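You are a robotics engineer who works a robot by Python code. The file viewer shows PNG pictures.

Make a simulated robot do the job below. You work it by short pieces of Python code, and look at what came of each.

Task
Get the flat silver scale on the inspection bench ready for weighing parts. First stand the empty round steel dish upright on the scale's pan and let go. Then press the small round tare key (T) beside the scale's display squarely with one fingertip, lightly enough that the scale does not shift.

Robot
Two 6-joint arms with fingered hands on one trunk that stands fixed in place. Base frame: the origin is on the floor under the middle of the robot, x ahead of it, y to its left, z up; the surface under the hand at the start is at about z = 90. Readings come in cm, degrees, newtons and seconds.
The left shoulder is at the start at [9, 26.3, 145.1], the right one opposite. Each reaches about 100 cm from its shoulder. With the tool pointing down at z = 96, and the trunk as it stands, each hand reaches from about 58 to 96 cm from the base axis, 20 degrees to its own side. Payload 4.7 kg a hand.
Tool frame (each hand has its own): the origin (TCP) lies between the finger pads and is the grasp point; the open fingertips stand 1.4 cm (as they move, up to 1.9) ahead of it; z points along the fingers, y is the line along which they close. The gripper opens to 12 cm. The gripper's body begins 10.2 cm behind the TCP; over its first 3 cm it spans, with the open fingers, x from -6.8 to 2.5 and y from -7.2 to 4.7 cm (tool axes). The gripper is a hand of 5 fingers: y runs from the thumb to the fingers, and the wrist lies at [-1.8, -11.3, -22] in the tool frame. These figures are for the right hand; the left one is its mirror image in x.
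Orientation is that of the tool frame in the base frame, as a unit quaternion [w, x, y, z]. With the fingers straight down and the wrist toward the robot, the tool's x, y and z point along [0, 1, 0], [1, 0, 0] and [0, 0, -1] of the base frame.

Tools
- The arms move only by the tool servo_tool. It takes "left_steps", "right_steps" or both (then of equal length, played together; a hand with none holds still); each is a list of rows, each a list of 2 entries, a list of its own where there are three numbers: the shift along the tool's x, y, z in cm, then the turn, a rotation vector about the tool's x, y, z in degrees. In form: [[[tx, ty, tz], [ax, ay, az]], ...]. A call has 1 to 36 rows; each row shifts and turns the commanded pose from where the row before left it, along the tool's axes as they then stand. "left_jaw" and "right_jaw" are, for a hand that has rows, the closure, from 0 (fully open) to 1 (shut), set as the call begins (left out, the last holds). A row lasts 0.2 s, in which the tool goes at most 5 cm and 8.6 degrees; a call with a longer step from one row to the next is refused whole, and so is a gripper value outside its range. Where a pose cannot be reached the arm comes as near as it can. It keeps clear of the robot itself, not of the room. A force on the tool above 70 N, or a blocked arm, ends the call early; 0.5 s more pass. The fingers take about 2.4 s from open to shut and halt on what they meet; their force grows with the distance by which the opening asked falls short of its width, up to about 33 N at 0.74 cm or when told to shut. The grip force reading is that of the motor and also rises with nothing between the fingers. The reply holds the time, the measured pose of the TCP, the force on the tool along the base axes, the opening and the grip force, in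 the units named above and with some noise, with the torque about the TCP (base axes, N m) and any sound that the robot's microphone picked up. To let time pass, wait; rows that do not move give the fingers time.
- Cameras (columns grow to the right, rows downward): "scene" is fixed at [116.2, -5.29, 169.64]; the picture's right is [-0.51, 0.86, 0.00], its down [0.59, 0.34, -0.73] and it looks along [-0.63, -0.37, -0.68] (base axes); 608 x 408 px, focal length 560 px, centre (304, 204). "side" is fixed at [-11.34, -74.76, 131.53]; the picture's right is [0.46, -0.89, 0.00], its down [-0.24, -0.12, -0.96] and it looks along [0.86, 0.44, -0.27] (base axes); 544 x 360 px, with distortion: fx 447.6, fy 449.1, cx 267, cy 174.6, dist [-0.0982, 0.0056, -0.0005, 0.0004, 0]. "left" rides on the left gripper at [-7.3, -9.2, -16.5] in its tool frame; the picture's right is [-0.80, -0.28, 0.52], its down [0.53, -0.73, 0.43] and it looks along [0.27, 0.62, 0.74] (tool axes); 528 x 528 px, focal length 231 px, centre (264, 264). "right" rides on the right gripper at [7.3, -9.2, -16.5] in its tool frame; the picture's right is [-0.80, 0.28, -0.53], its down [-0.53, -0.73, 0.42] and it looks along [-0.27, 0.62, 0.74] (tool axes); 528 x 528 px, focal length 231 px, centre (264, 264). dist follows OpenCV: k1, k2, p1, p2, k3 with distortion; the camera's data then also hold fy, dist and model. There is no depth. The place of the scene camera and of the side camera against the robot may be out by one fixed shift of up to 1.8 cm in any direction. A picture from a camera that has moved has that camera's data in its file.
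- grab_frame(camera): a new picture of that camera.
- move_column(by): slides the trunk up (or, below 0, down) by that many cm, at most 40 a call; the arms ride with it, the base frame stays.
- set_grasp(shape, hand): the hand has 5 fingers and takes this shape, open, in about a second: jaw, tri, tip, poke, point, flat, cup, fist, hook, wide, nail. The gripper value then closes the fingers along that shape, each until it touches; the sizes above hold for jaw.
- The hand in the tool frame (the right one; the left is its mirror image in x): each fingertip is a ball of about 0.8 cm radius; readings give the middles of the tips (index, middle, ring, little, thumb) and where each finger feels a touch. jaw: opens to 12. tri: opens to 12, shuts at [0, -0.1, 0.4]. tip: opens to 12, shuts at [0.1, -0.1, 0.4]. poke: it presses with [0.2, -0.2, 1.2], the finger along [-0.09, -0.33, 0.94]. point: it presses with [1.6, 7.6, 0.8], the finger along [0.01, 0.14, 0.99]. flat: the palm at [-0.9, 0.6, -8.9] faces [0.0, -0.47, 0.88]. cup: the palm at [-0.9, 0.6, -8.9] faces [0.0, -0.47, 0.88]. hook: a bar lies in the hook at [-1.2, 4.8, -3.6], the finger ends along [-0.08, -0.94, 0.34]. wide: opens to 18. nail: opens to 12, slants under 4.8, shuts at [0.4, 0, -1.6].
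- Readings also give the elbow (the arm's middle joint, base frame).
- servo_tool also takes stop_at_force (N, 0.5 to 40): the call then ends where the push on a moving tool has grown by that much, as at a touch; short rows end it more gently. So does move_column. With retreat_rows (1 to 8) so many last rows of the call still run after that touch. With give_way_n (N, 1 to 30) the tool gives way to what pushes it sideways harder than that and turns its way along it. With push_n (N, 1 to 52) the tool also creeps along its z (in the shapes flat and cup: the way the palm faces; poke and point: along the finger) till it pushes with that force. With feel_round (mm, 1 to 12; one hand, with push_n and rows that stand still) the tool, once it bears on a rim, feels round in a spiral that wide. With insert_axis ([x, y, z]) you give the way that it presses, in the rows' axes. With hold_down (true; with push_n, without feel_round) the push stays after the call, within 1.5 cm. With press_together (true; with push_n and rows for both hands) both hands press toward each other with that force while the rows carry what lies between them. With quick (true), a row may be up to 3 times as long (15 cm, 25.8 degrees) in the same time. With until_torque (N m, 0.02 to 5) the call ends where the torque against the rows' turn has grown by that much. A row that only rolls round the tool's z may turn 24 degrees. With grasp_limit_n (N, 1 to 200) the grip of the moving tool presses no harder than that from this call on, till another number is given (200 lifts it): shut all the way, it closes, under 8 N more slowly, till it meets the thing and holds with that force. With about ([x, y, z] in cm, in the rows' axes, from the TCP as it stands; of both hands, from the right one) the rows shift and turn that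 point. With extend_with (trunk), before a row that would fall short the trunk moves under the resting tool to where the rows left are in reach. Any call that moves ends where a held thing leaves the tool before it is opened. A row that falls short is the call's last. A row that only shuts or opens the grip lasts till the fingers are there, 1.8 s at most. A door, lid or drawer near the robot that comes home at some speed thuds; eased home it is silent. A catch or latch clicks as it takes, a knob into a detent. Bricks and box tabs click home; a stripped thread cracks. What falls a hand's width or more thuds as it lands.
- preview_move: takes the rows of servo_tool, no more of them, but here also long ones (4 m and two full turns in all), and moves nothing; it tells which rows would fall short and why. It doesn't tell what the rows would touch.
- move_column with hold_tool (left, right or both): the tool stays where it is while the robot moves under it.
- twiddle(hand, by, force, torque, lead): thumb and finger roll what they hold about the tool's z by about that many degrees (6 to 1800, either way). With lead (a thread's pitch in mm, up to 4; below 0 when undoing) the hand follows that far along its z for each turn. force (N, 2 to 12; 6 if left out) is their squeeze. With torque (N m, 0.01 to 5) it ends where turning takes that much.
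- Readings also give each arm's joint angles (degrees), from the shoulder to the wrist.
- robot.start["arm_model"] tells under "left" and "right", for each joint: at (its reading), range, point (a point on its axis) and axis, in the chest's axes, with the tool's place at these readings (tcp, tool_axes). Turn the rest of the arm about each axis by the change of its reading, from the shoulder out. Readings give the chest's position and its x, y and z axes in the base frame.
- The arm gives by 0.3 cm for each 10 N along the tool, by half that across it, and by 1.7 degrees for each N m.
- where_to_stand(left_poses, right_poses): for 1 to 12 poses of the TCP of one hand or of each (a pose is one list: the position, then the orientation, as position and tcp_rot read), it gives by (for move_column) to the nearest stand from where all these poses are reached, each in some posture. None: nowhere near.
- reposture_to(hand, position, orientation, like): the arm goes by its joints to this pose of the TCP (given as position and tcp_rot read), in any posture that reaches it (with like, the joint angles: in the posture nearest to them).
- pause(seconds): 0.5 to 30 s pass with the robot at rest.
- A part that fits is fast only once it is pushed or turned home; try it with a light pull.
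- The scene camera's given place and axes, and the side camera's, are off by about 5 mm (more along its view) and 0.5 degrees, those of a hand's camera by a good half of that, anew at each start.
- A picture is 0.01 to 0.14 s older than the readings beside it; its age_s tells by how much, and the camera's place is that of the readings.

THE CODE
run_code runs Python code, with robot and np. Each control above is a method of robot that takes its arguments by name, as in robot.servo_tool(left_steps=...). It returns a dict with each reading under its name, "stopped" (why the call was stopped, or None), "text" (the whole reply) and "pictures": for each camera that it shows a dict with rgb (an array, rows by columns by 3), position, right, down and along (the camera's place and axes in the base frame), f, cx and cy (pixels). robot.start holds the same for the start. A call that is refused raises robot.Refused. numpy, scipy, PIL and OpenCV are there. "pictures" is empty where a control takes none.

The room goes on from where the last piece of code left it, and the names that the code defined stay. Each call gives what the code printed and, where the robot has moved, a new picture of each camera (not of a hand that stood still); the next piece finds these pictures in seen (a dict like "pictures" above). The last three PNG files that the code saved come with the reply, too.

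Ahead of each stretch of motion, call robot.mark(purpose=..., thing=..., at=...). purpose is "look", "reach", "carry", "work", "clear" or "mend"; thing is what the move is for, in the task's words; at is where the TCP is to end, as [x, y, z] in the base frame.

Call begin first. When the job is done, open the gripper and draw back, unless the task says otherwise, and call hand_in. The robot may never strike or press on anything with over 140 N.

Request:
begin()

```text
The code runs in /workdir/runs/start0.
clock: 0.0
left_position: [70.96, -3.65, 128.38]
left_tcp_rot: [-0.001, 0.707, 0.707, 0.0]
left_ft_force: [0.4, -0.5, 0.1]
left_torque: [-0.01, -0.01, 0.01]
left_finger_gap: 11.98
left_grip_force: 0.0
left_shape: jaw
left_fingertips: [[-0.67, 6.82, 0.35], [1.24, 6.8, 0.47], [3.31, 6.92, 0.0], [5.08, 6.69, -2.23], [-0.03, -6.86, 0.33]]
left_joint angles: [61.3, -16.5, 0.0, 91.7, -19.1, -113.8, 15.8]
left_elbow: [41.61, 7.8, 124.63]
right_position: [35.17, -52.05, 107.26]
right_tcp_rot: [0.0, 0.707, 0.707, 0.001]
right_ft_force: [-0.3, 0.1, 0.8]
right_torque: [-0.01, 0.03, -0.02]
right_finger_gap: 12.0
right_grip_force: 0.0
right_shape: jaw
right_fingertips: [[0.77, 6.87, 0.34], [-1.35, 6.78, 0.52], [-3.31, 7.0, 0.03], [-5.14, 6.71, -2.19], [0.02, -6.9, 0.37]]
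right_joint angles: [-43.5, 97.1, 0.0, 135.6, 18.0, -34.8, 77.5]
right_elbow: [2.68, -68.96, 149.69]
trunk travel left (down, up): [-91.7, 2.3]
chest position: [0.48, -0.51, 143.99]
chest axes: [[1.0, 0.0004, -0.0032], [-0.0004, 1.0, 0.0029], [0.0032, -0.0029, 1.0]]
at 0 s; pictures: scene, right, left, side
```

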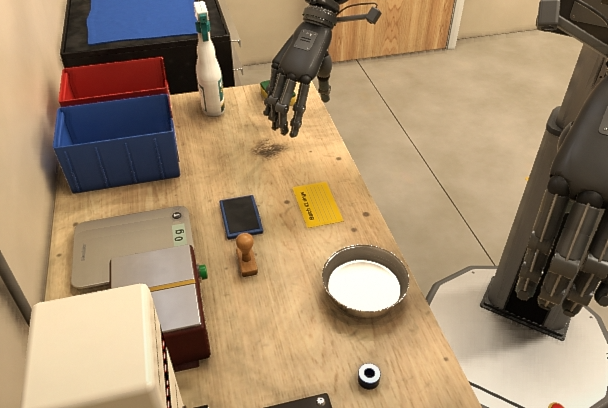

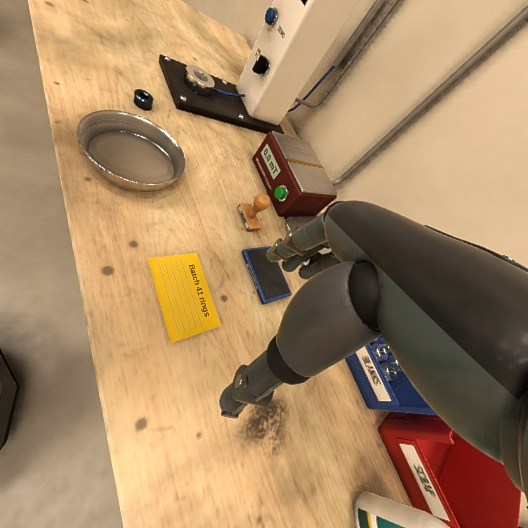

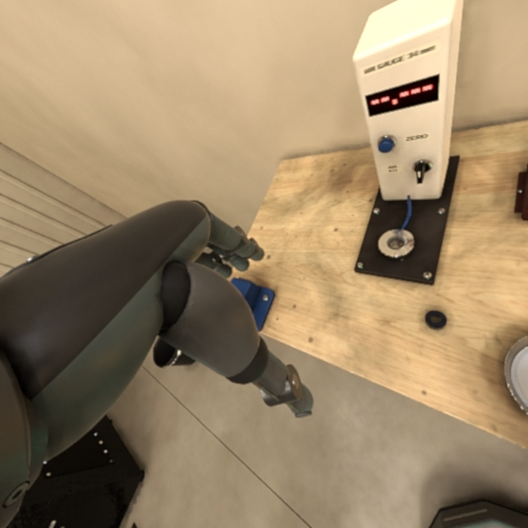

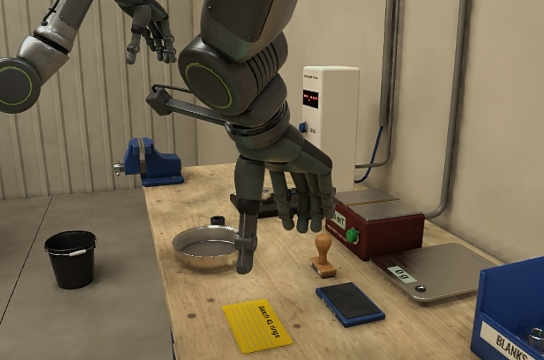

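```python
import numpy as np, cv2
from PIL import Image
S=robot.start
print(S.keys())
P=S['pictures']
for k,v in P.items():
    print(k,{a:(b if a!='rgb' else b.shape) for a,b in v.items()})
print(S['arm_model'])
def crop(pic,x0,y0,x1,y1,s,name,grid=10):
    im=pic['rgb'][y0:y1,x0:x1]
    im=cv2.resize(im,None,fx=s,fy=s,interpolation=cv2.INTER_CUBIC).copy()
    if grid:
        for x in range((x0//grid+1)*grid,x1,grid):
            X=int((x-x0+0.5)*s)
            cv2.line(im,(X,0),(X,8),(0,255,255),1)
            if x%(2*grid)==0: cv2.putText(im,str(x),(X-12,20),0,0.4,(0,255,255),1)
        for y in range((y0//grid+1)*grid,y1,grid):
            Y=int((y-y0+0.5)*s)
            cv2.line(im,(0,Y),(8,Y),(0,255,255),1)
            if y%(2*grid)==0: cv2.putText(im,str(y),(10,Y+4),0,0.4,(0,255,255),1)
    Image.fromarray(im).save(name)
crop(P['scene'],50,180,290,380,5,'a.png')
crop(P['side'],300,180,500,340,6,'b.png')
crop(P['right'],50,50,350,350,4,'c.png')
```

```text
dict_keys(['stopped', 'text', 'clock', 'left_position', 'left_tcp_rot', 'left_ft_force', 'left_torque', 'left_finger_gap', 'left_grip_force', 'left_shape', 'left_fingertips', 'left_joint angles', 'left_elbow', 'right_position', 'right_tcp_rot', 'right_ft_force', 'right_torque', 'right_finger_gap', 'right_grip_force', 'right_shape', 'right_fingertips', 'right_joint angles', 'right_elbow', 'trunk travel left (down, up)', 'chest position', 'chest axes', 'pictures', 'arm_model'])
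scene {'position': array([116.2 ,  -5.29, 169.64]), 'right': array([-0.5054,  0.8629,  0.    ]), 'down': array([ 0.5855,  0.3429, -0.7346]), 'along': array([-0.6339, -0.3713, -0.6785]), 'f': 560.5, 'cx': 304.0, 'cy': 204.0, 'age_s': 0.099, 'rgb': (408, 608, 3)}
right {'position': array([ 25.98, -44.78, 123.88]), 'right': array([ 0.2799, -0.8051,  0.523 ]), 'down': array([-0.7331, -0.5309, -0.4249]), 'along': array([ 0.6199, -0.2645, -0.7388]), 'f': 231.0, 'cx': 264.0, 'cy': 264.0, 'age_s': 0.108, 'rgb': (528, 528, 3)}
left {'position': array([ 61.64, -10.95, 144.83]), 'right': array([-0.2787, -0.8042, -0.525 ]), 'down': array([-0.7341,  0.5309, -0.4235]), 'along': array([ 0.6192,  0.2673, -0.7383]), 'f': 231.0, 'cx': 264.0, 'cy': 264.0, 'age_s': 0.109, 'rgb': (528, 528, 3)}
side {'position': array([-11.34, -74.76, 131.53]), 'right': array([ 0.4561, -0.8899,  0.    ]), 'down': array([-0.2415, -0.1238, -0.9625]), 'along': array([ 0.8565,  0.439 , -0.2714]), 'f': 447.6, 'cx': 267.0, 'cy': 174.6, 'fy': 449.1, 'dist': array([-0.0982,  0.0056, -0.0005,  0.0004,  0.    ]), 'model': 'radial', 'age_s': 0.102, 'rgb': (360, 544, 3)}
{'left': {'at': [61.28, -16.49, 0.0, 91.69, -19.08, -113.8, 15.77], 'range': [[-66.0, 170.0], [-23.0, 147.0], [0.0, 0.0], [2.0, 144.0], [-164.0, 164.0], [-115.0, 115.0], [-172.0, 172.0]], 'point': [[6.55, 19.54, 0.0], [8.5, 26.76, 1.09], [17.87, 21.47, -5.85], [41.28, 8.29, -19.34], [48.45, 4.37, -12.09], [58.56, -1.04, 6.88], [61.9, -1.06, 2.51]], 'axis': [[0.0009, -0.9562, -0.2928], [0.4778, -0.2568, 0.8401], [0.0, 0.0, 0.0], [-0.4863, -0.8737, 0.0096], [-0.456, 0.2445, -0.8557], [-0.2159, -0.9632, -0.1601], [-0.606, 0.0036, 0.7955]], 'slides': [False, False, False, False, False, False, False], 'tcp': [70.02, -2.93, -15.08], 'tool_axes': [[-0.0003, 1.0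, -0.0048], [1.0, 0.0004, 0.0052], [0.0052, -0.0048, -1.0]]}, 'right': {'at': [-43.5, 97.07, 0.0, 135.58, 17.95, -34.79, 77.53], 'range': [[-66.0, 170.0], [-23.0, 147.0], [0.0, 0.0], [2.0, 144.0], [-164.0, 164.0], [-115.0, 115.0], [-172.0, 172.0]], 'point': [[6.55, -18.71, 0.11], [5.01, -26.09, 0.71], [3.45, -38.61, 2.91], [2.18, -68.49, 5.92], [9.8, -65.4, -1.27], [23.01, -53.1, -14.15], [26.35, -53.12, -18.52]], 'axis': [[-0.0009, -0.9545, 0.2983], [-0.7274, 0.2053, 0.6548], [0.0, 0.0, 0.0], [0.6754, 0.0453, 0.7361], [0.5959, 0.5545, -0.5809], [0.7764, -0.213, 0.5931], [0.6064, -0.0036, -0.7952]], 'slides': [False, False, False, False, False, False, False], 'tcp': [34.48, -51.42, -36.12], 'tool_axes': [[-0.0002, 1.0, -0.0047], [1.0, 0.0003, 0.0058], [0.0058, -0.0047, -1.0]]}}
at 0 s; pictures: a.png, b.png, c.png
```

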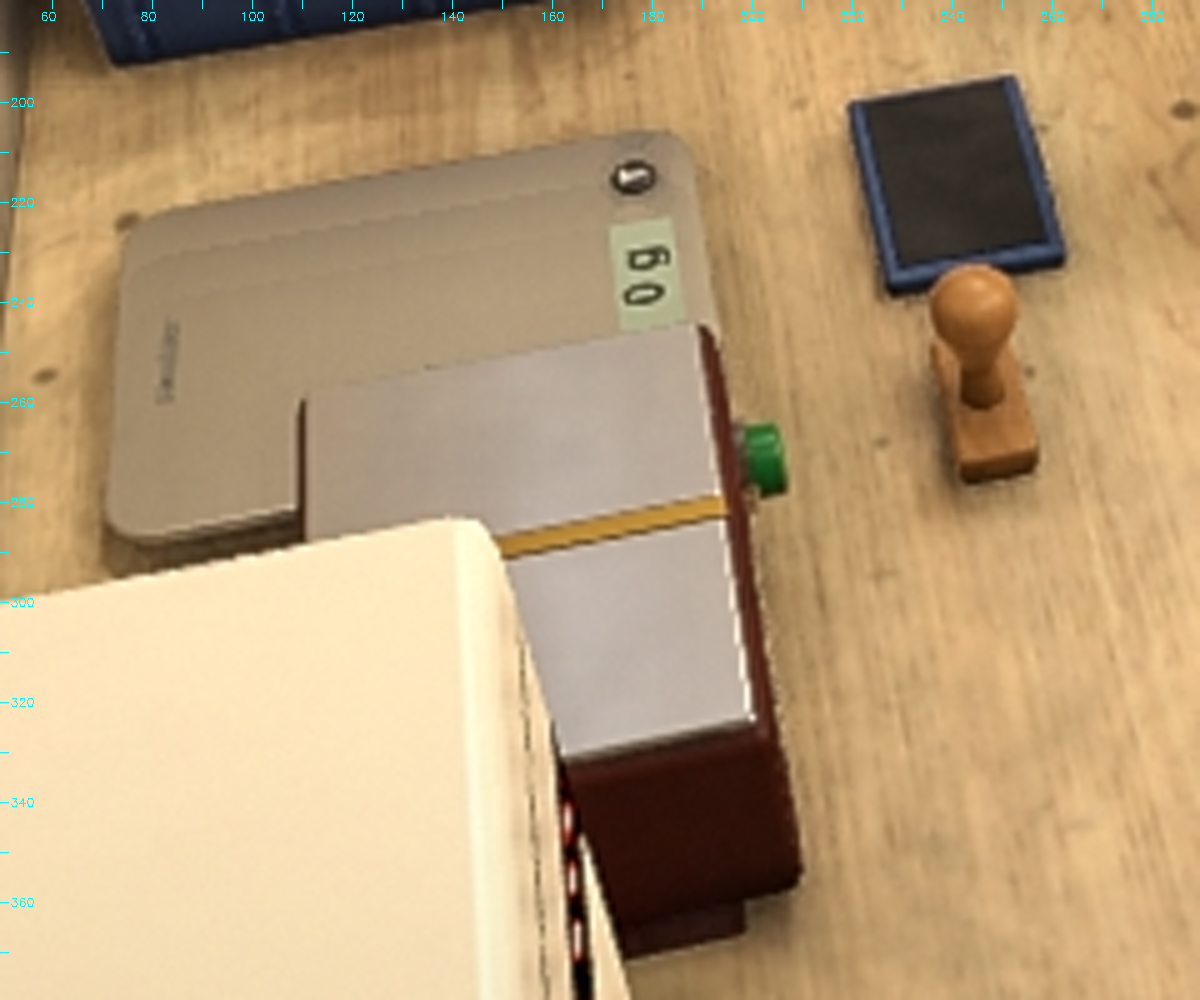

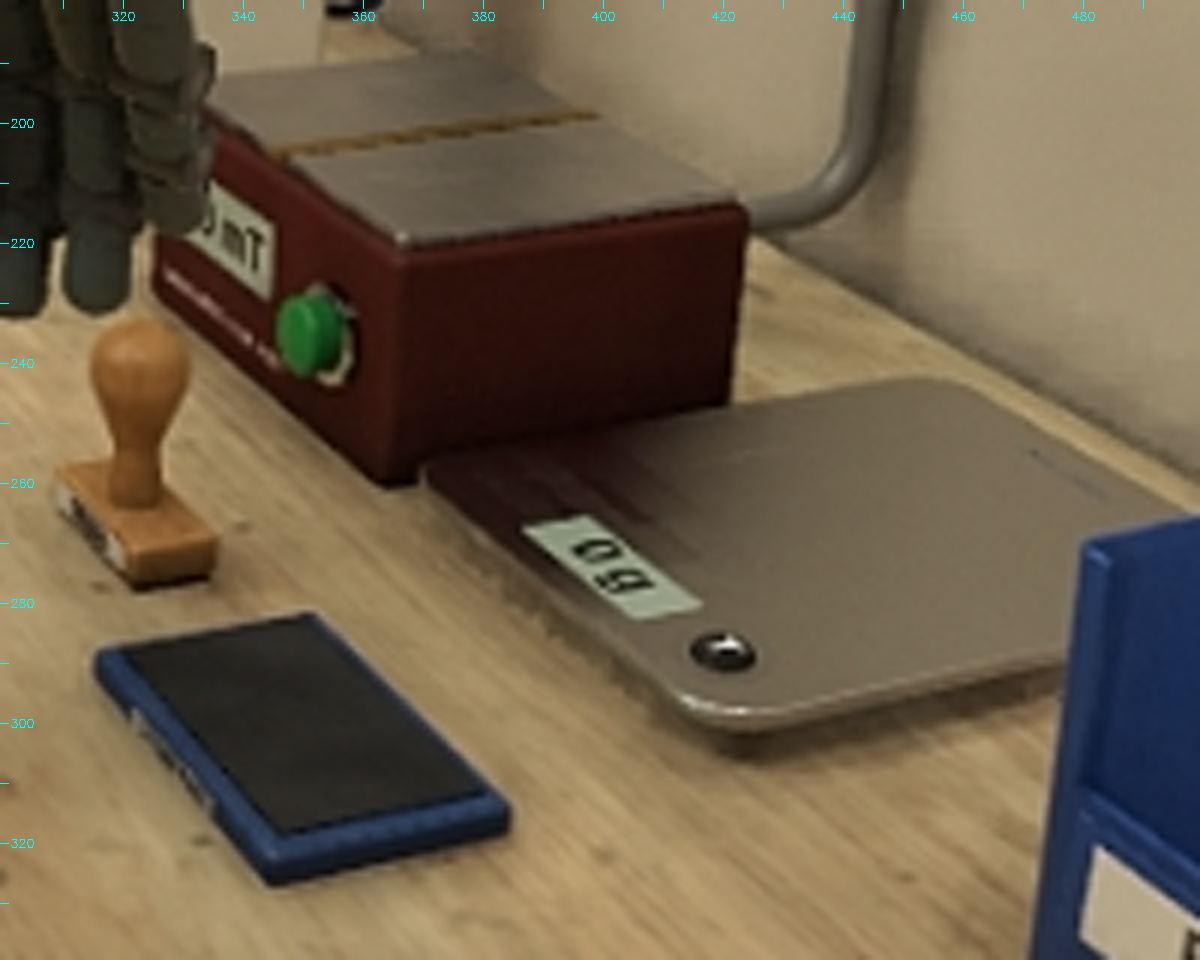

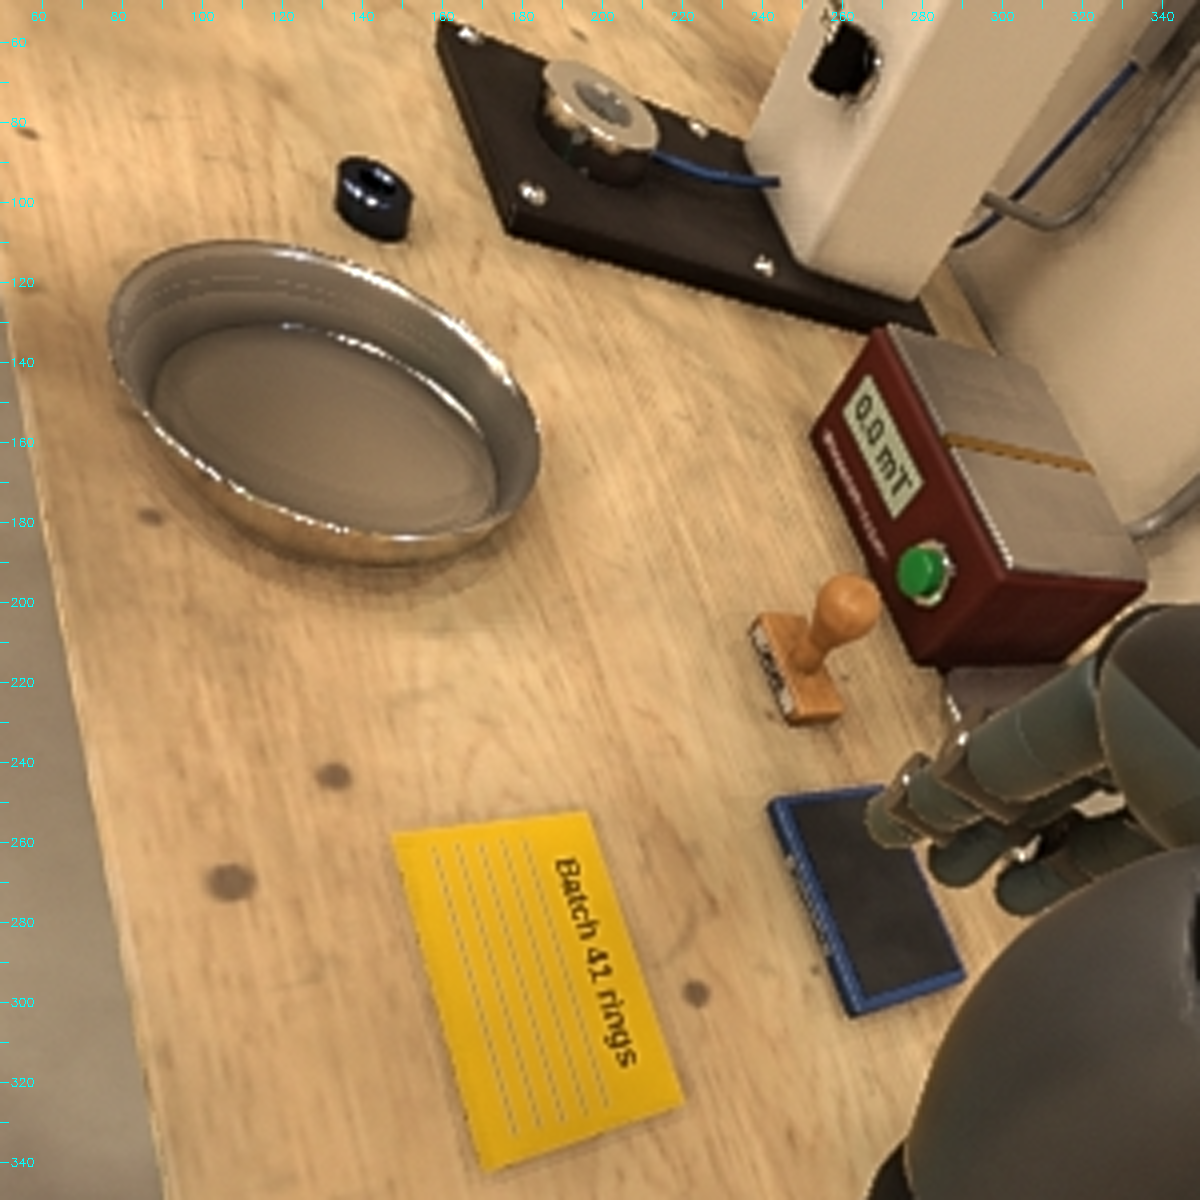

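```python
crop(P['scene'],300,225,430,335,9,'a.png')
crop(P['side'],160,205,280,295,9,'b.png')
crop(P['left'],400,280,528,450,6,'c.png')
```

```text
at 0 s; pictures: a.png, b.png, c.png
```

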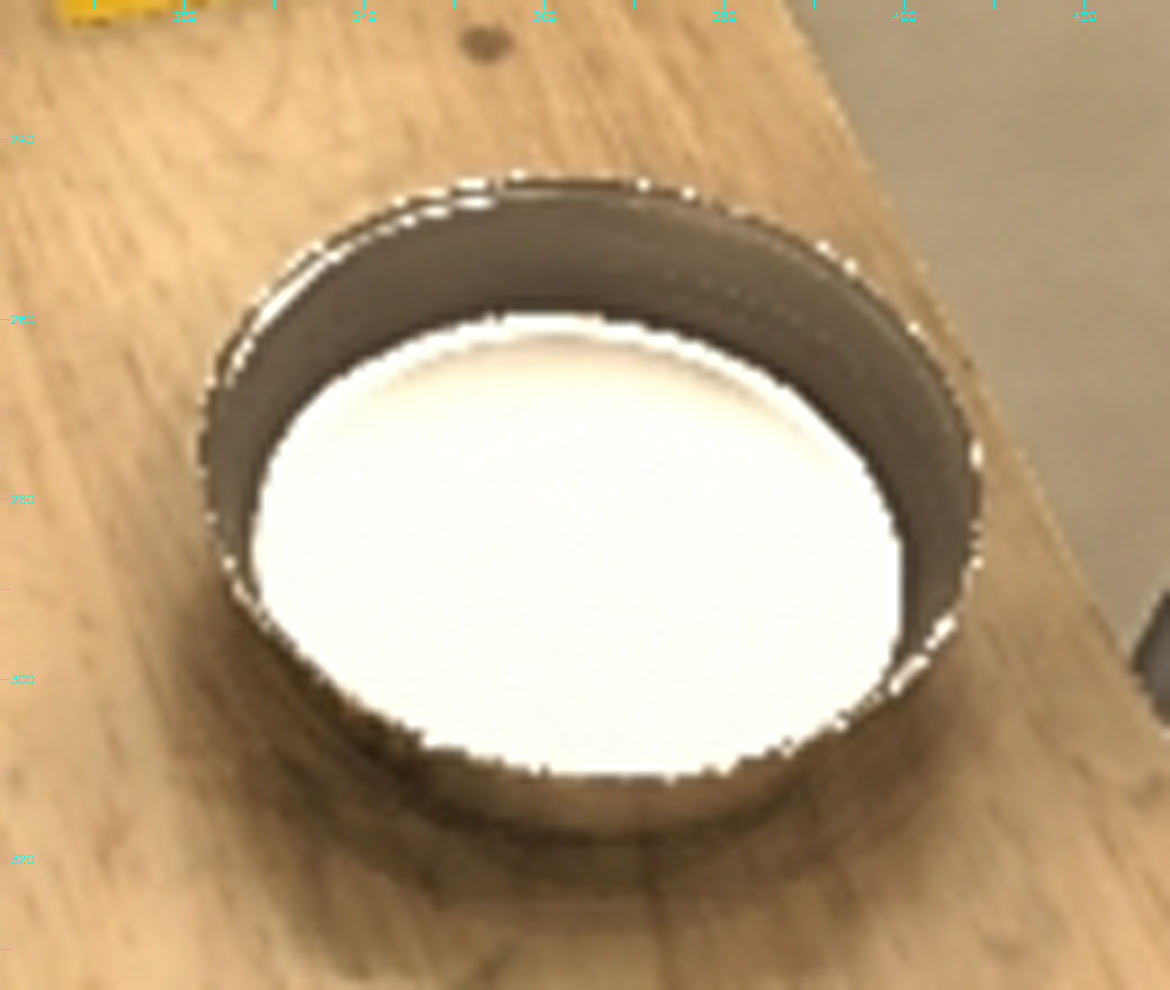

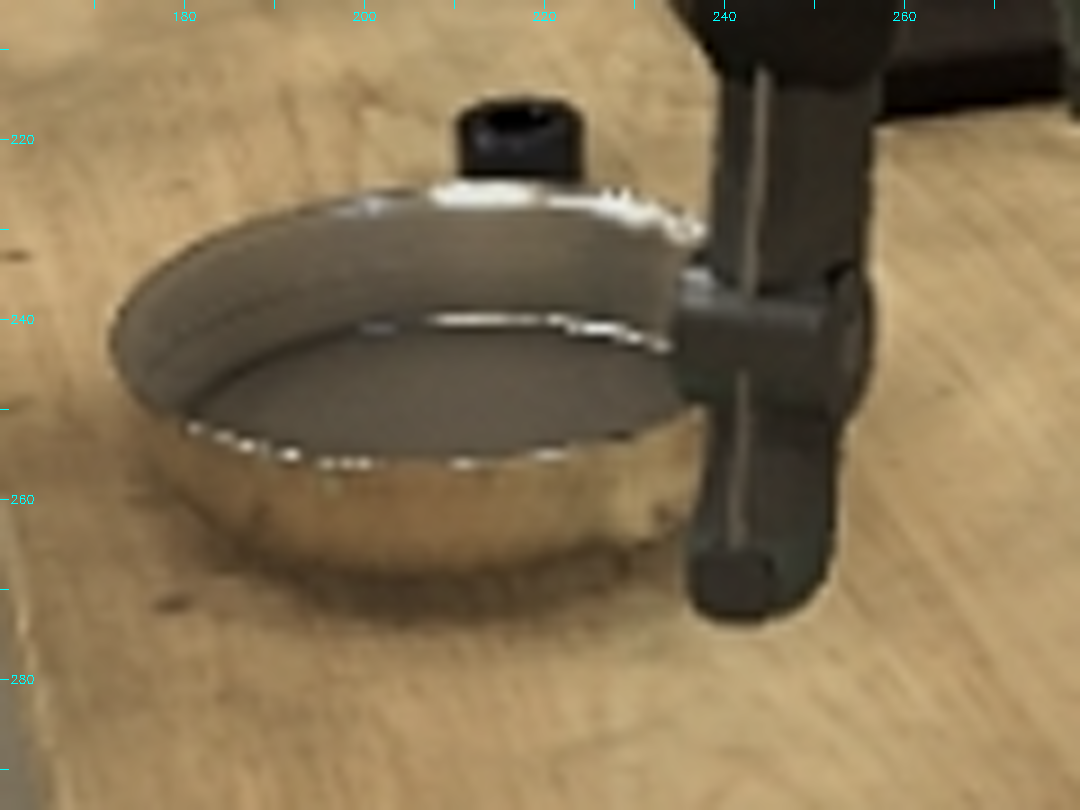

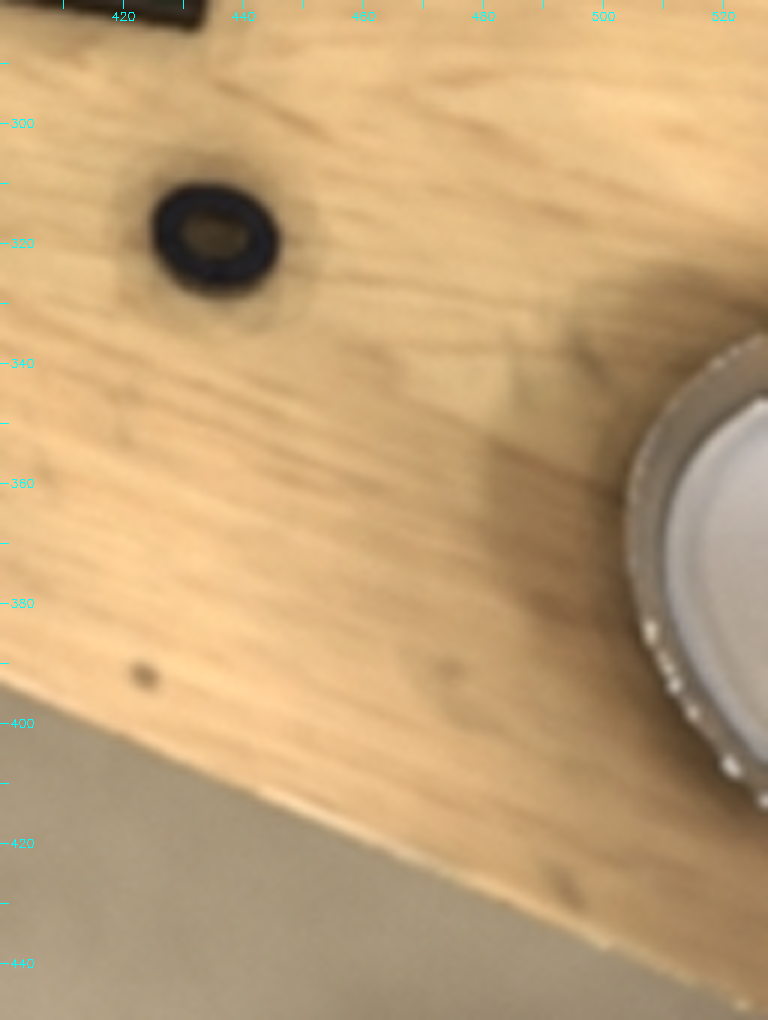

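```python
from scipy.optimize import least_squares
from scipy.spatial.transform import Rotation as Rot
def ray(p,u,v):
    fy=p.get('fy',p['f'])
    if 'dist' in p:
        K=np.array([[p['f'],0,p['cx']],[0,fy,p['cy']],[0,0,1]])
        x,y=cv2.undistortPoints(np.array([[[u,v]]],float),K,np.array(p['dist']))[0,0]
    else:
        x,y=(u-p['cx'])/p['f'],(v-p['cy'])/fy
    d=x*p['right']+y*p['down']+p['along']
    return np.array(p['position'],float),d/np.linalg.norm(d)
def proj(p,X):
    X=np.atleast_2d(X)-p['position']
    z=X@p['along'];x=X@p['right']/z;y=X@p['down']/z
    if 'dist' in p:
        k1,k2,p1,p2,k3=p['dist'];r2=x*x+y*y;f=1+k1*r2+k2*r2**2+k3*r2**3
        x,y=x*f+2*p1*x*y+p2*(r2+2*x*x),y*f+p1*(r2+2*y*y)+2*p2*x*y
    return np.stack([p['cx']+p['f']*x,p['cy']+p.get('fy',p['f'])*y],1)
def onz(p,u,v,z):
    o,d=ray(p,u,v);return o+d*(z-o[2])/d[2]
def tri(obs):
    A=np.zeros((3,3));b=np.zeros(3);R=[]
    for p,u,v in obs:
        o,d=ray(p,u,v);M=np.eye(3)-np.outer(d,d);A+=M;b+=M@o;R.append((M,o))
    X=np.linalg.solve(A,b)
    return X.round(2),[round(float(np.linalg.norm(M@(X-o))),2) for M,o in R]
crop(P['scene'],205,170,385,290,6,'a.png')
crop(P['side'],160,280,400,360,5,'b.png')
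crop(P['scene'],220,330,440,408,5,'c.png')
print('key',tri([(P['scene'],176.2,214.7),(P['side'],419.8,288)]))
for z in (90,):
    print(onz(P['scene'],365,277,93),onz(P['right'],131,147,93),onz(P['side'],210,240,93))
```

```text
key (array([ 59.88, -67.51,  92.79]), [0.08, 0.08])
[ 55.55053654 -28.32925213  93.        ] [ 57.06008699 -27.25875655  93.        ] [ 59.9792685  -24.77317066  93.        ]
at 0 s; pictures: a.png, b.png, c.png
```

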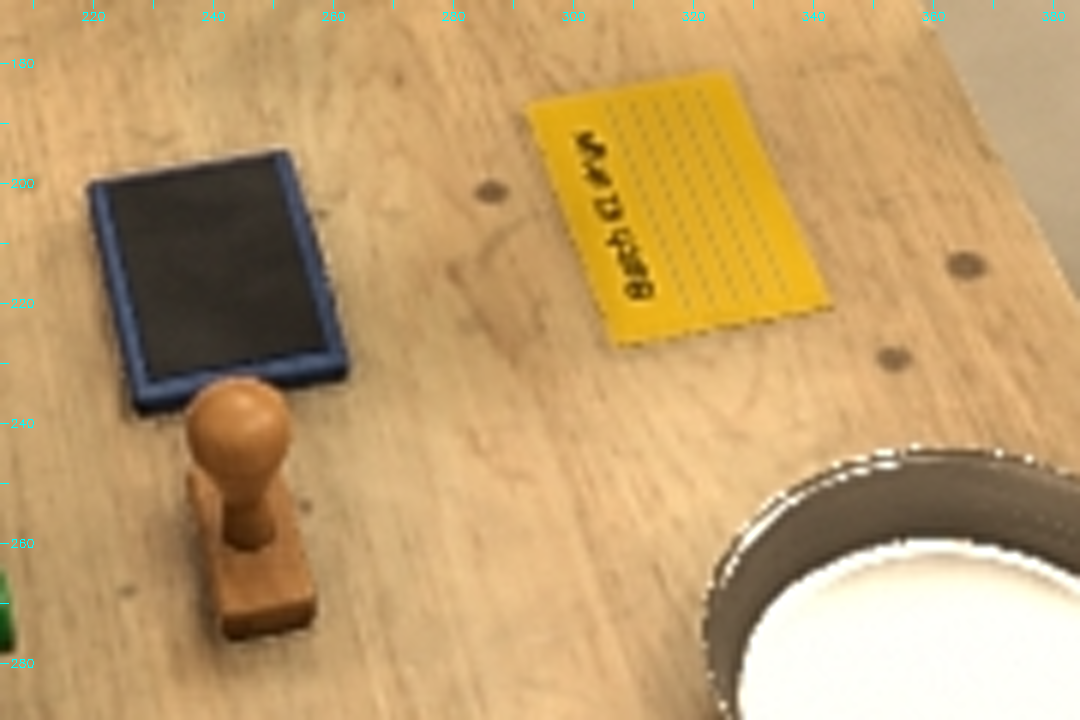

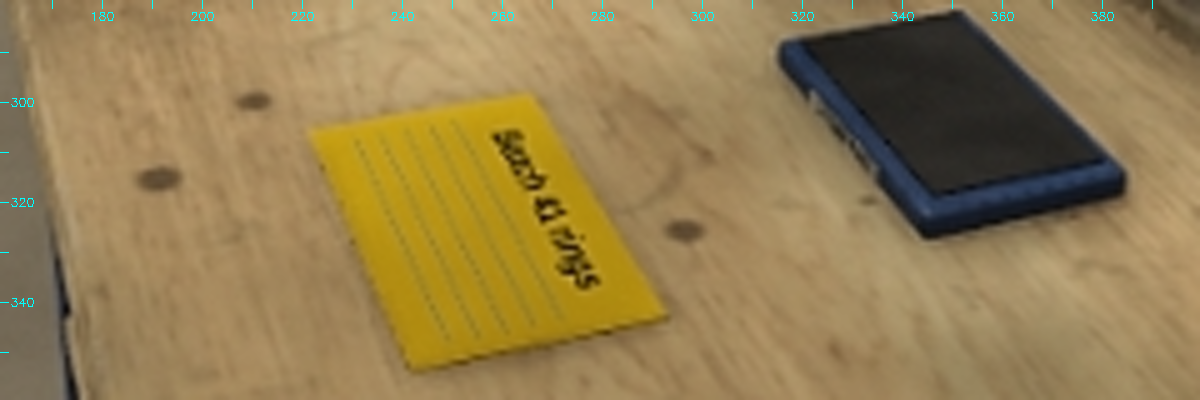

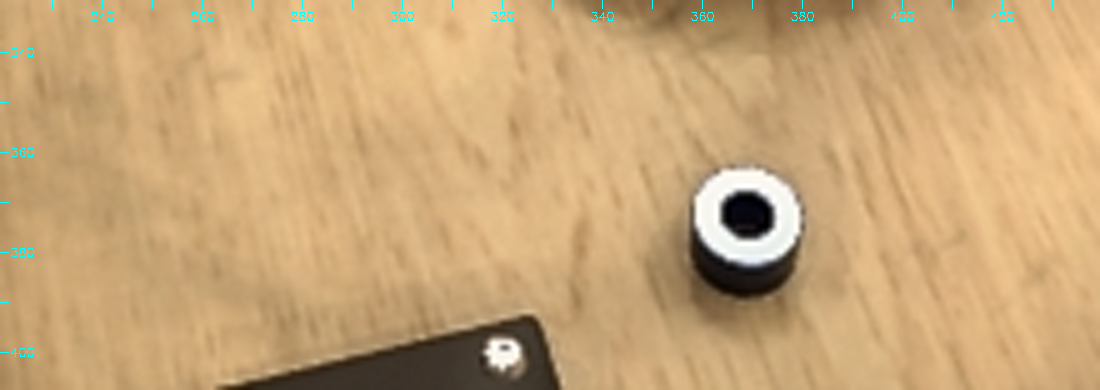

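```python
def cp(x0,y0,s): return lambda X,Y:(x0+X/s-0.5,y0+Y/s-0.5)
sc=cp(205,170,6);sd=cp(160,280,5);rt=cp(50,50,4)
sa=cp(50,180,5);sb=cp(300,180,6)
obs={
'A':dict(scene=sc(832,308),side=sd(309,129),right=rt(392,832)),
'B':dict(scene=sc(615,347),side=sd(531,93),right=rt(587,811)),
'C':dict(scene=sc(526,104),side=sd(667,316),right=rt(684,1102)),
'D':dict(scene=sc(727,71),side=sd(411,371),right=rt(484,1172)),
'K1':dict(scene=sc(966,265),side=sd(159,179),right=rt(231,883)),
'K2':dict(scene=sc(893,358),side=sd(254,101),right=rt(333,776)),
'K3':dict(scene=sc(491,192),side=sd(684,231),right=rt(697,993)),
'ring':dict(scene=cp(220,330,5)(747,215),side=cp(160,205,9)(521,115),right=rt(374,184),left=cp(400,280,6)(215,234)),
'screw':dict(scene=cp(220,330,5)(503,353),right=rt(532,194),left=(428,275.5)),
'knob':dict(scene=sc(238,428),side=sb(139,369),right=rt(847,606)),
'key':dict(scene=sa(633,176),side=sb(722,651)),
'dm1':dict(scene=sa(699,325),side=sb(402,240),right=rt(1012,566)),
'dm2':dict(scene=sa(302,398),side=sb(735,199)),
'dm3':dict(scene=sa(752,716),right=rt(888,327)),
'disp1':dict(scene=sa(670,217),side=sb(641,619)),
'disp2':dict(scene=sa(609,227),side=sb(703,605)),
}
for k,o in obs.items(): print(k,tri([(P[c],*uv) for c,uv in o.items()]))
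def adj(p,t,r):
    q=dict(p);R=Rot.from_rotvec(np.radians(r)).as_matrix()
    q['position']=p['position']+t
    for a in('right','down','along'): q[a]=R@p[a]
    return q
names=list(obs)
X0=np.array([tri([(P[c],*uv) for c,uv in obs[k].items()])[0] for k in names])
cams=['scene','side','right','left']
def build(x):
    sh=x[:3];C={}
    for i,c in enumerate(cams):
        t=x[3+6*i:6+6*i];r=x[6+6*i:9+6*i]
        C[c]=adj(P[c],t+(sh if i<2 else 0),r)
    return C
flat=['A','B','C','D','K1','K2','K3']
def res(x):
    C=build(x);X=x[28:].reshape(-1,3);r=list(x[:3]/0.9)
    for i in range(4):
        s=1 if i<2 else .6
        r+=list(x[3+6*i:6+6*i]/(.35*s))+list(x[6+6*i:9+6*i]/(.35*s))
    for k,Xk in zip(names,X):
        for c,uv in obs[k].items(): r+=list((proj(C[c],Xk)[0]-uv)/0.5)
        if k in flat: r.append((Xk[2]-x[27])/0.05)
    return np.array(r)
sol=least_squares(res,np.r_[np.zeros(27),90,X0.ravel()],loss='soft_l1')
print(sol.x[:3].round(2),sol.x[3:27].reshape(4,6).round(2),sol.x[27],np.abs(sol.fun).max())
C=build(sol.x)
for k,X in zip(names,sol.x[28:].reshape(-1,3)): print(k,X.round(2))
a9=cp(300,225,9);b9=cp(160,205,9);l6=cp(400,280,6)
rim={'scene':[a9(*p) for p in [(199,460),(230,335),(320,243),(440,188),(560,177),(690,190),(825,245),(918,328),(980,455),(978,560),(930,660),(790,750),(640,782),(450,755),(300,665),(225,565)]],
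'side':[b9(*p) for p in [(110,345),(160,270),(300,207),(480,181),(620,192),(195,430),(330,465),(465,466),(600,445)]],
'right':[rt(*p) for p in [(108,325),(150,262),(240,239),(350,260),(450,320),(520,395),(542,455),(510,515),(410,545),(310,520),(210,470),(130,390)]],
'left':[l6(*p) for p in [(625,520),(650,430),(740,345),(645,640),(690,720),(730,775)]]}
def rres(x):
    th=np.linspace(0,2*np.pi,1440);c=np.stack([x[0]+x[3]*np.cos(th),x[1]+x[3]*np.sin(th),0*th+x[2]],1);r=[]
    for k,pts in rim.items():
        uv=proj(C[k],c)
        for p in pts: r.append(np.linalg.norm(uv-p,axis=1).min())
    return np.array(r)
s=least_squares(rres,[56,-28,93.5,7],diff_step=1e-3);print('rim',s.x,s.fun.round(1))
```

```text
A (array([ 42.67, -39.13,  90.88]), [0.2, 0.51, 0.43])
B (array([ 47.94, -44.49,  90.88]), [0.2, 0.4, 0.36])
C (array([ 39.04, -53.36,  90.91]), [0.15, 0.23, 0.23])
D (array([ 33.73, -48.07,  90.83]), [0.16, 0.35, 0.3])
K1 (array([ 38.3 , -36.27,  90.63]), [0.18, 0.53, 0.45])
K2 (array([ 43.54, -36.37,  90.66]), [0.21, 0.52, 0.41])
K3 (array([ 43.38, -52.07,  90.68]), [0.19, 0.31, 0.25])
ring (array([ 71.74, -19.63,  92.53]), [0.19, 0.82, 0.7, 0.09])
screw (array([ 79.57, -24.04,  92.2 ]), [0.07, 0.22, 0.2])
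knob (array([ 61.67, -49.36,  96.77]), [0.26, 0.46, 0.37])
key (array([ 59.89, -67.52,  92.79]), [0.08, 0.08])
dm1 (array([ 69.12, -55.5 ,  99.44]), [0.21, 0.51, 0.47])
dm2 (array([ 78.77, -64.4 ,  99.61]), [0.2, 0.2])
dm3 (array([ 80.93, -44.1 ,  98.93]), [0.09, 0.09])
disp1 (array([ 60.87, -64.98,  92.66]), [0.01, 0.01])
disp2 (array([ 62.53, -66.55,  92.7 ]), [0.07, 0.07])
[ 0.41  0.01 -0.91] [[-0.05  0.05  0.04 -0.04  0.24  0.15]
 [ 0.11 -0.05 -0.14 -0.06  0.11 -0.35]
 [-0.06  0.03 -0.02  0.12  0.02 -0.01]
 [ 0.04 -0.03  0.06 -0.05 -0.06  0.02]] 90.04141548911099 1.3290898874779487
A [ 42.92 -39.33  90.07]
B [ 48.2  -44.73  90.06]
C [ 39.2  -53.68  90.07]
D [ 33.85 -48.34  90.06]
K1 [ 38.47 -36.49  90.01]
K2 [ 43.75 -36.57  90.01]
K3 [ 43.52 -52.37  90.  ]
ring [ 72.03 -19.82  91.86]
screw [ 79.8  -24.    92.02]
knob [ 62.   -49.63  96.02]
key [ 59.84 -68.02  91.84]
dm1 [ 69.45 -55.77  98.67]
dm2 [ 78.76 -65.01  98.5 ]
dm3 [ 81.32 -43.99  98.67]
disp1 [ 60.84 -65.5   91.71]
disp2 [ 62.48 -67.07  91.73]
rim [ 56.809666   -28.09544772  94.03489113   7.53812751] [0.4 0.  0.1 0.6 0.2 0.7 0.9 0.6 0.3 0.2 0.4 0.4 0.3 0.1 0.4 0.5 0.1 0.4
 0.1 0.3 0.2 0.1 0.3 0.1 0.2 1.  1.  0.3 0.5 1.  1.1 0.2 0.4 1.3 0.6 1.1
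 1.4 0.3 0.4 0.4 0.7 0.4 0.6]
at 0 s; pictures: none, as the robot has not moved
```

```python
def top(p,z,x0,x1,y0,y1,s=20):
    # picture: up = +x, left = +y
    xs=np.arange(x1,x0,-1/s);ys=np.arange(y1,y0,-1/s)
    Y,X=np.meshgrid(ys,xs)
    uv=proj(p,np.stack([X.ravel(),Y.ravel(),np.full(X.size,z)],1)).astype(np.float32)
    im=cv2.remap(p['rgb'],uv[:,0].reshape(X.shape),uv[:,1].reshape(X.shape),cv2.INTER_CUBIC)
    for x in range(int(np.ceil(x0/5)*5),int(x1)+1,5):
        r=int((x1-x)*s);cv2.putText(im,str(x),(2,r),0,.45,(0,255,255),1)
        for y in range(int(np.ceil(y0/5)*5),int(y1)+1,5):
            c=int((y1-y)*s);cv2.drawMarker(im,(c,r),(0,255,255),0,7,1)
    for y in range(int(np.ceil(y0/5)*5),int(y1)+1,5): cv2.putText(im,str(y),(int((y1-y)*s),12),0,.45,(0,255,255),1)
    return im
Image.fromarray(top(C['scene'],91.7,45,92,-95,-42)).save('a.png')
Image.fromarray(top(C['side'],91.7,45,92,-95,-42)).save('b.png')
# bottom of the dish
for p in [(250,550),(330,385),(550,313),(780,380),(902,580)]:
    q=onz(C['scene'],*a9(*p),90.4);print(q.round(2),np.hypot(q[0]-56.8,q[1]+28.1))
# blue bin top corners
for p in [(169,94),(56,108),(54,147),(175,130)]:
    print([onz(C['scene'],*p,z).round(1) for z in (100,102)])
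print(tri([(C['scene'],175,131),(C['side'],481,270.5)]))
```

```text
[ 59.29 -34.01  90.4 ] 6.410861035927031
[ 54.67 -34.68  90.4 ] 6.911878662923326
[ 50.6  -31.67  90.4 ] 7.150792715897748
[ 49.86 -26.8   90.4 ] 7.065404333430977
[ 53.4  -22.57  90.4 ] 6.494298866578668
[array([ 35.3, -89.2, 100. ]), array([ 37.7, -86.7, 102. ])]
[array([  52.7, -106.9,  100. ]), array([  54.6, -104. ,  102. ])]
[array([ 63. , -95.9, 100. ]), array([ 64.6, -93.2, 102. ])]
[array([ 45.8, -78.6, 100. ]), array([ 47.8, -76.4, 102. ])]
(array([ 48.29, -76.39, 102.3 ]), [0.37, 0.37])
at 0 s; pictures: a.png, b.png
```

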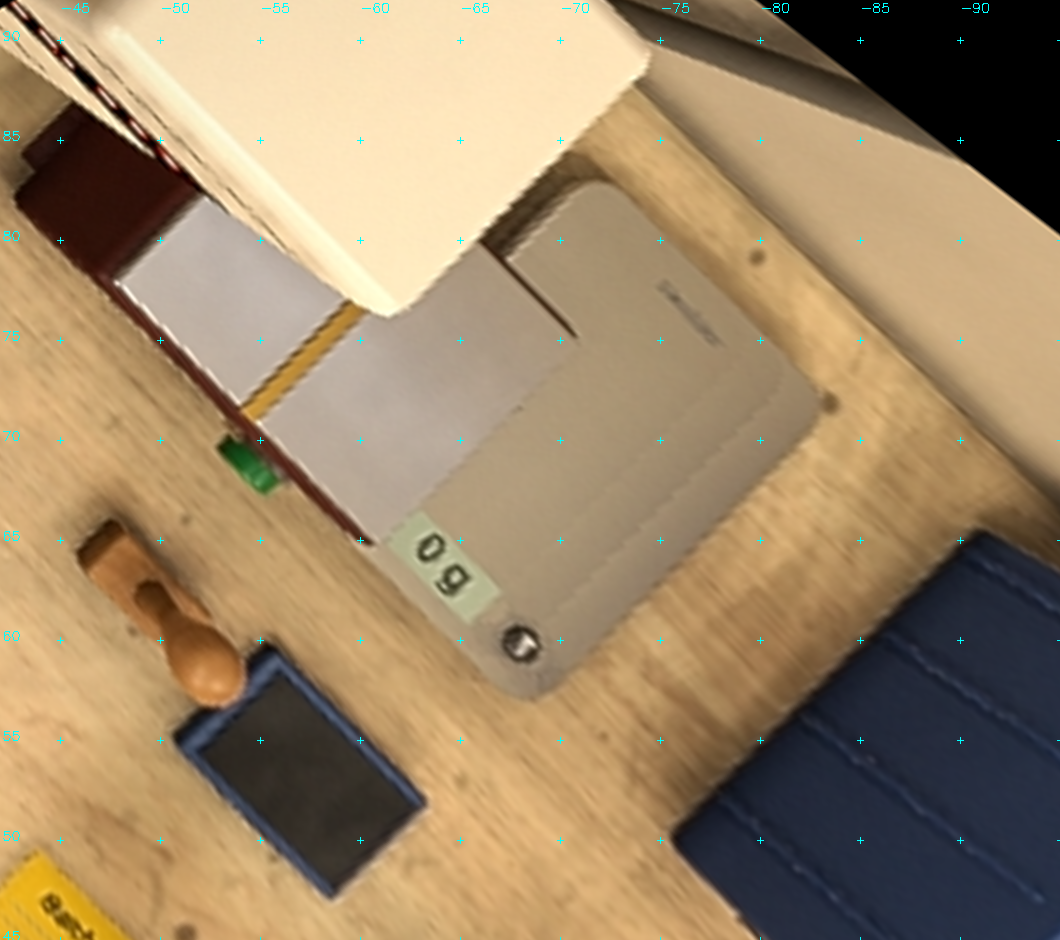

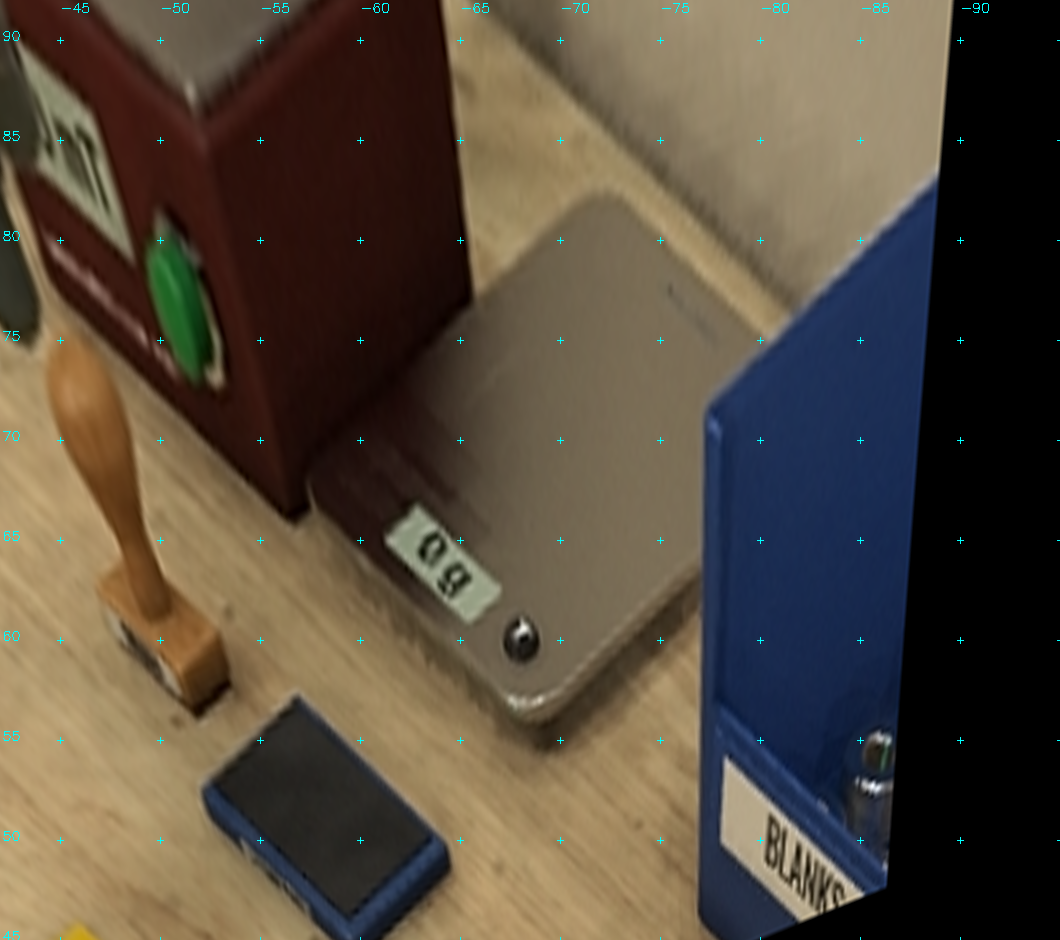

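```python
U=np.array([1,-1,0])/2**.5;V=np.array([1,1,0])/2**.5
def uv(X): X=np.asarray(X);return np.array([X@U,X@V,X[2]]).round(2)
def xy(u,v,z): return u*U+v*V+np.array([0,0,z])
print('back edge',[uv(onz(C['side'],*sb(*p),90)) for p in [(770,245),(1000,375),(1190,478)]],[uv(onz(C['scene'],*sa(*p),90)) for p in [(28,60),(3,340)]])
for z in (94,100,110): print('pipe',uv(onz(C['side'],*sb(850,150),z)))
o,d=ray(C['side'],*sb(860,100));t=(113.5-o@U)/(d@U);print('pipe at wall',uv(o+t*d))
def Rdown(yaw):
    R0=np.array([[0,1,0],[1,0,0],[0,0,-1]],float).T
    return Rot.from_euler('z',yaw,degrees=True).as_matrix()@R0
def quat(R): q=Rot.from_matrix(R).as_quat();return [q[3],*q[:3]]
def Rq(q): return Rot.from_quat([q[1],q[2],q[3],q[0]]).as_matrix()
def rows(p0,R0,poses):
    out=[];p=np.array(p0,float);R=R0
    for p1,R1 in poses:
        out.append([list(map(float,R.T@(np.array(p1)-p))),list(map(float,np.degrees(Rot.from_matrix(R.T@R1).as_rotvec())))])
        p,R=np.array(p1,float),R1
    return out
p0=np.array(S['right_position']);R0=Rq(S['right_tcp_rot'])
for y1,y2 in [(-25,-45),(0,-45),(-45,-45)]:
    poses=[([56.8,-28.1,101],Rdown(y1)),([56.8,-28.1,91.5],Rdown(y1)),([56.8,-28.1,103],Rdown(y1)),([71.5,-71.7,103],Rdown(y2)),([71.5,-71.7,93.2],Rdown(y2)),([71.5,-71.7,103],Rdown(y2)),([54,-63,100],Rdown(y2)),([54,-63,92.5],Rdown(y2))]
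    print(y1,y2,robot.preview_move(right_steps=rows(p0,R0,poses))['text'])
    print(robot.where_to_stand(right_poses=[list(map(float,list(p)+quat(R))) for p,R in poses])['text'])
```

```text
back edge [array([114.48,  23.36,  90.  ]), array([114.39,   9.75,  90.  ]), array([114.61,   0.71,  90.  ])] [array([114.85, -21.45,  90.  ]), array([114.69,  -4.61,  90.  ])]
pipe [117.43  22.68  94.  ]
pipe [105.56   8.99 100.  ]
pipe [ 85.76 -13.82 110.  ]
pipe at wall [113.5   17.91  98.09]
-25 -45 every row is in reach
right fingertips at the last pose, as now bent (base frame): [[59.1, -67.2, 92.4], [57.7, -68.7, 92.3], [56.3, -70.1, 92.8], [54.9, -71.3, 95.0], [48.9, -58.1, 92.5]]
by: None
0 -45 every row is in reach
right fingertips at the last pose, as now bent (base frame): [[59.1, -67.2, 92.4], [57.7, -68.7, 92.3], [56.3, -70.1, 92.8], [54.9, -71.3, 95.0], [48.9, -58.1, 92.5]]
by: -10.0
-45 -45 every row is in reach
right fingertips at the last pose, as now bent (base frame): [[59.1, -67.2, 92.4], [57.7, -68.7, 92.3], [56.3, -70.1, 92.8], [54.9, -71.3, 95.0], [48.9, -58.1, 92.5]]
by: None
at 0 s; pictures: scene, side
```

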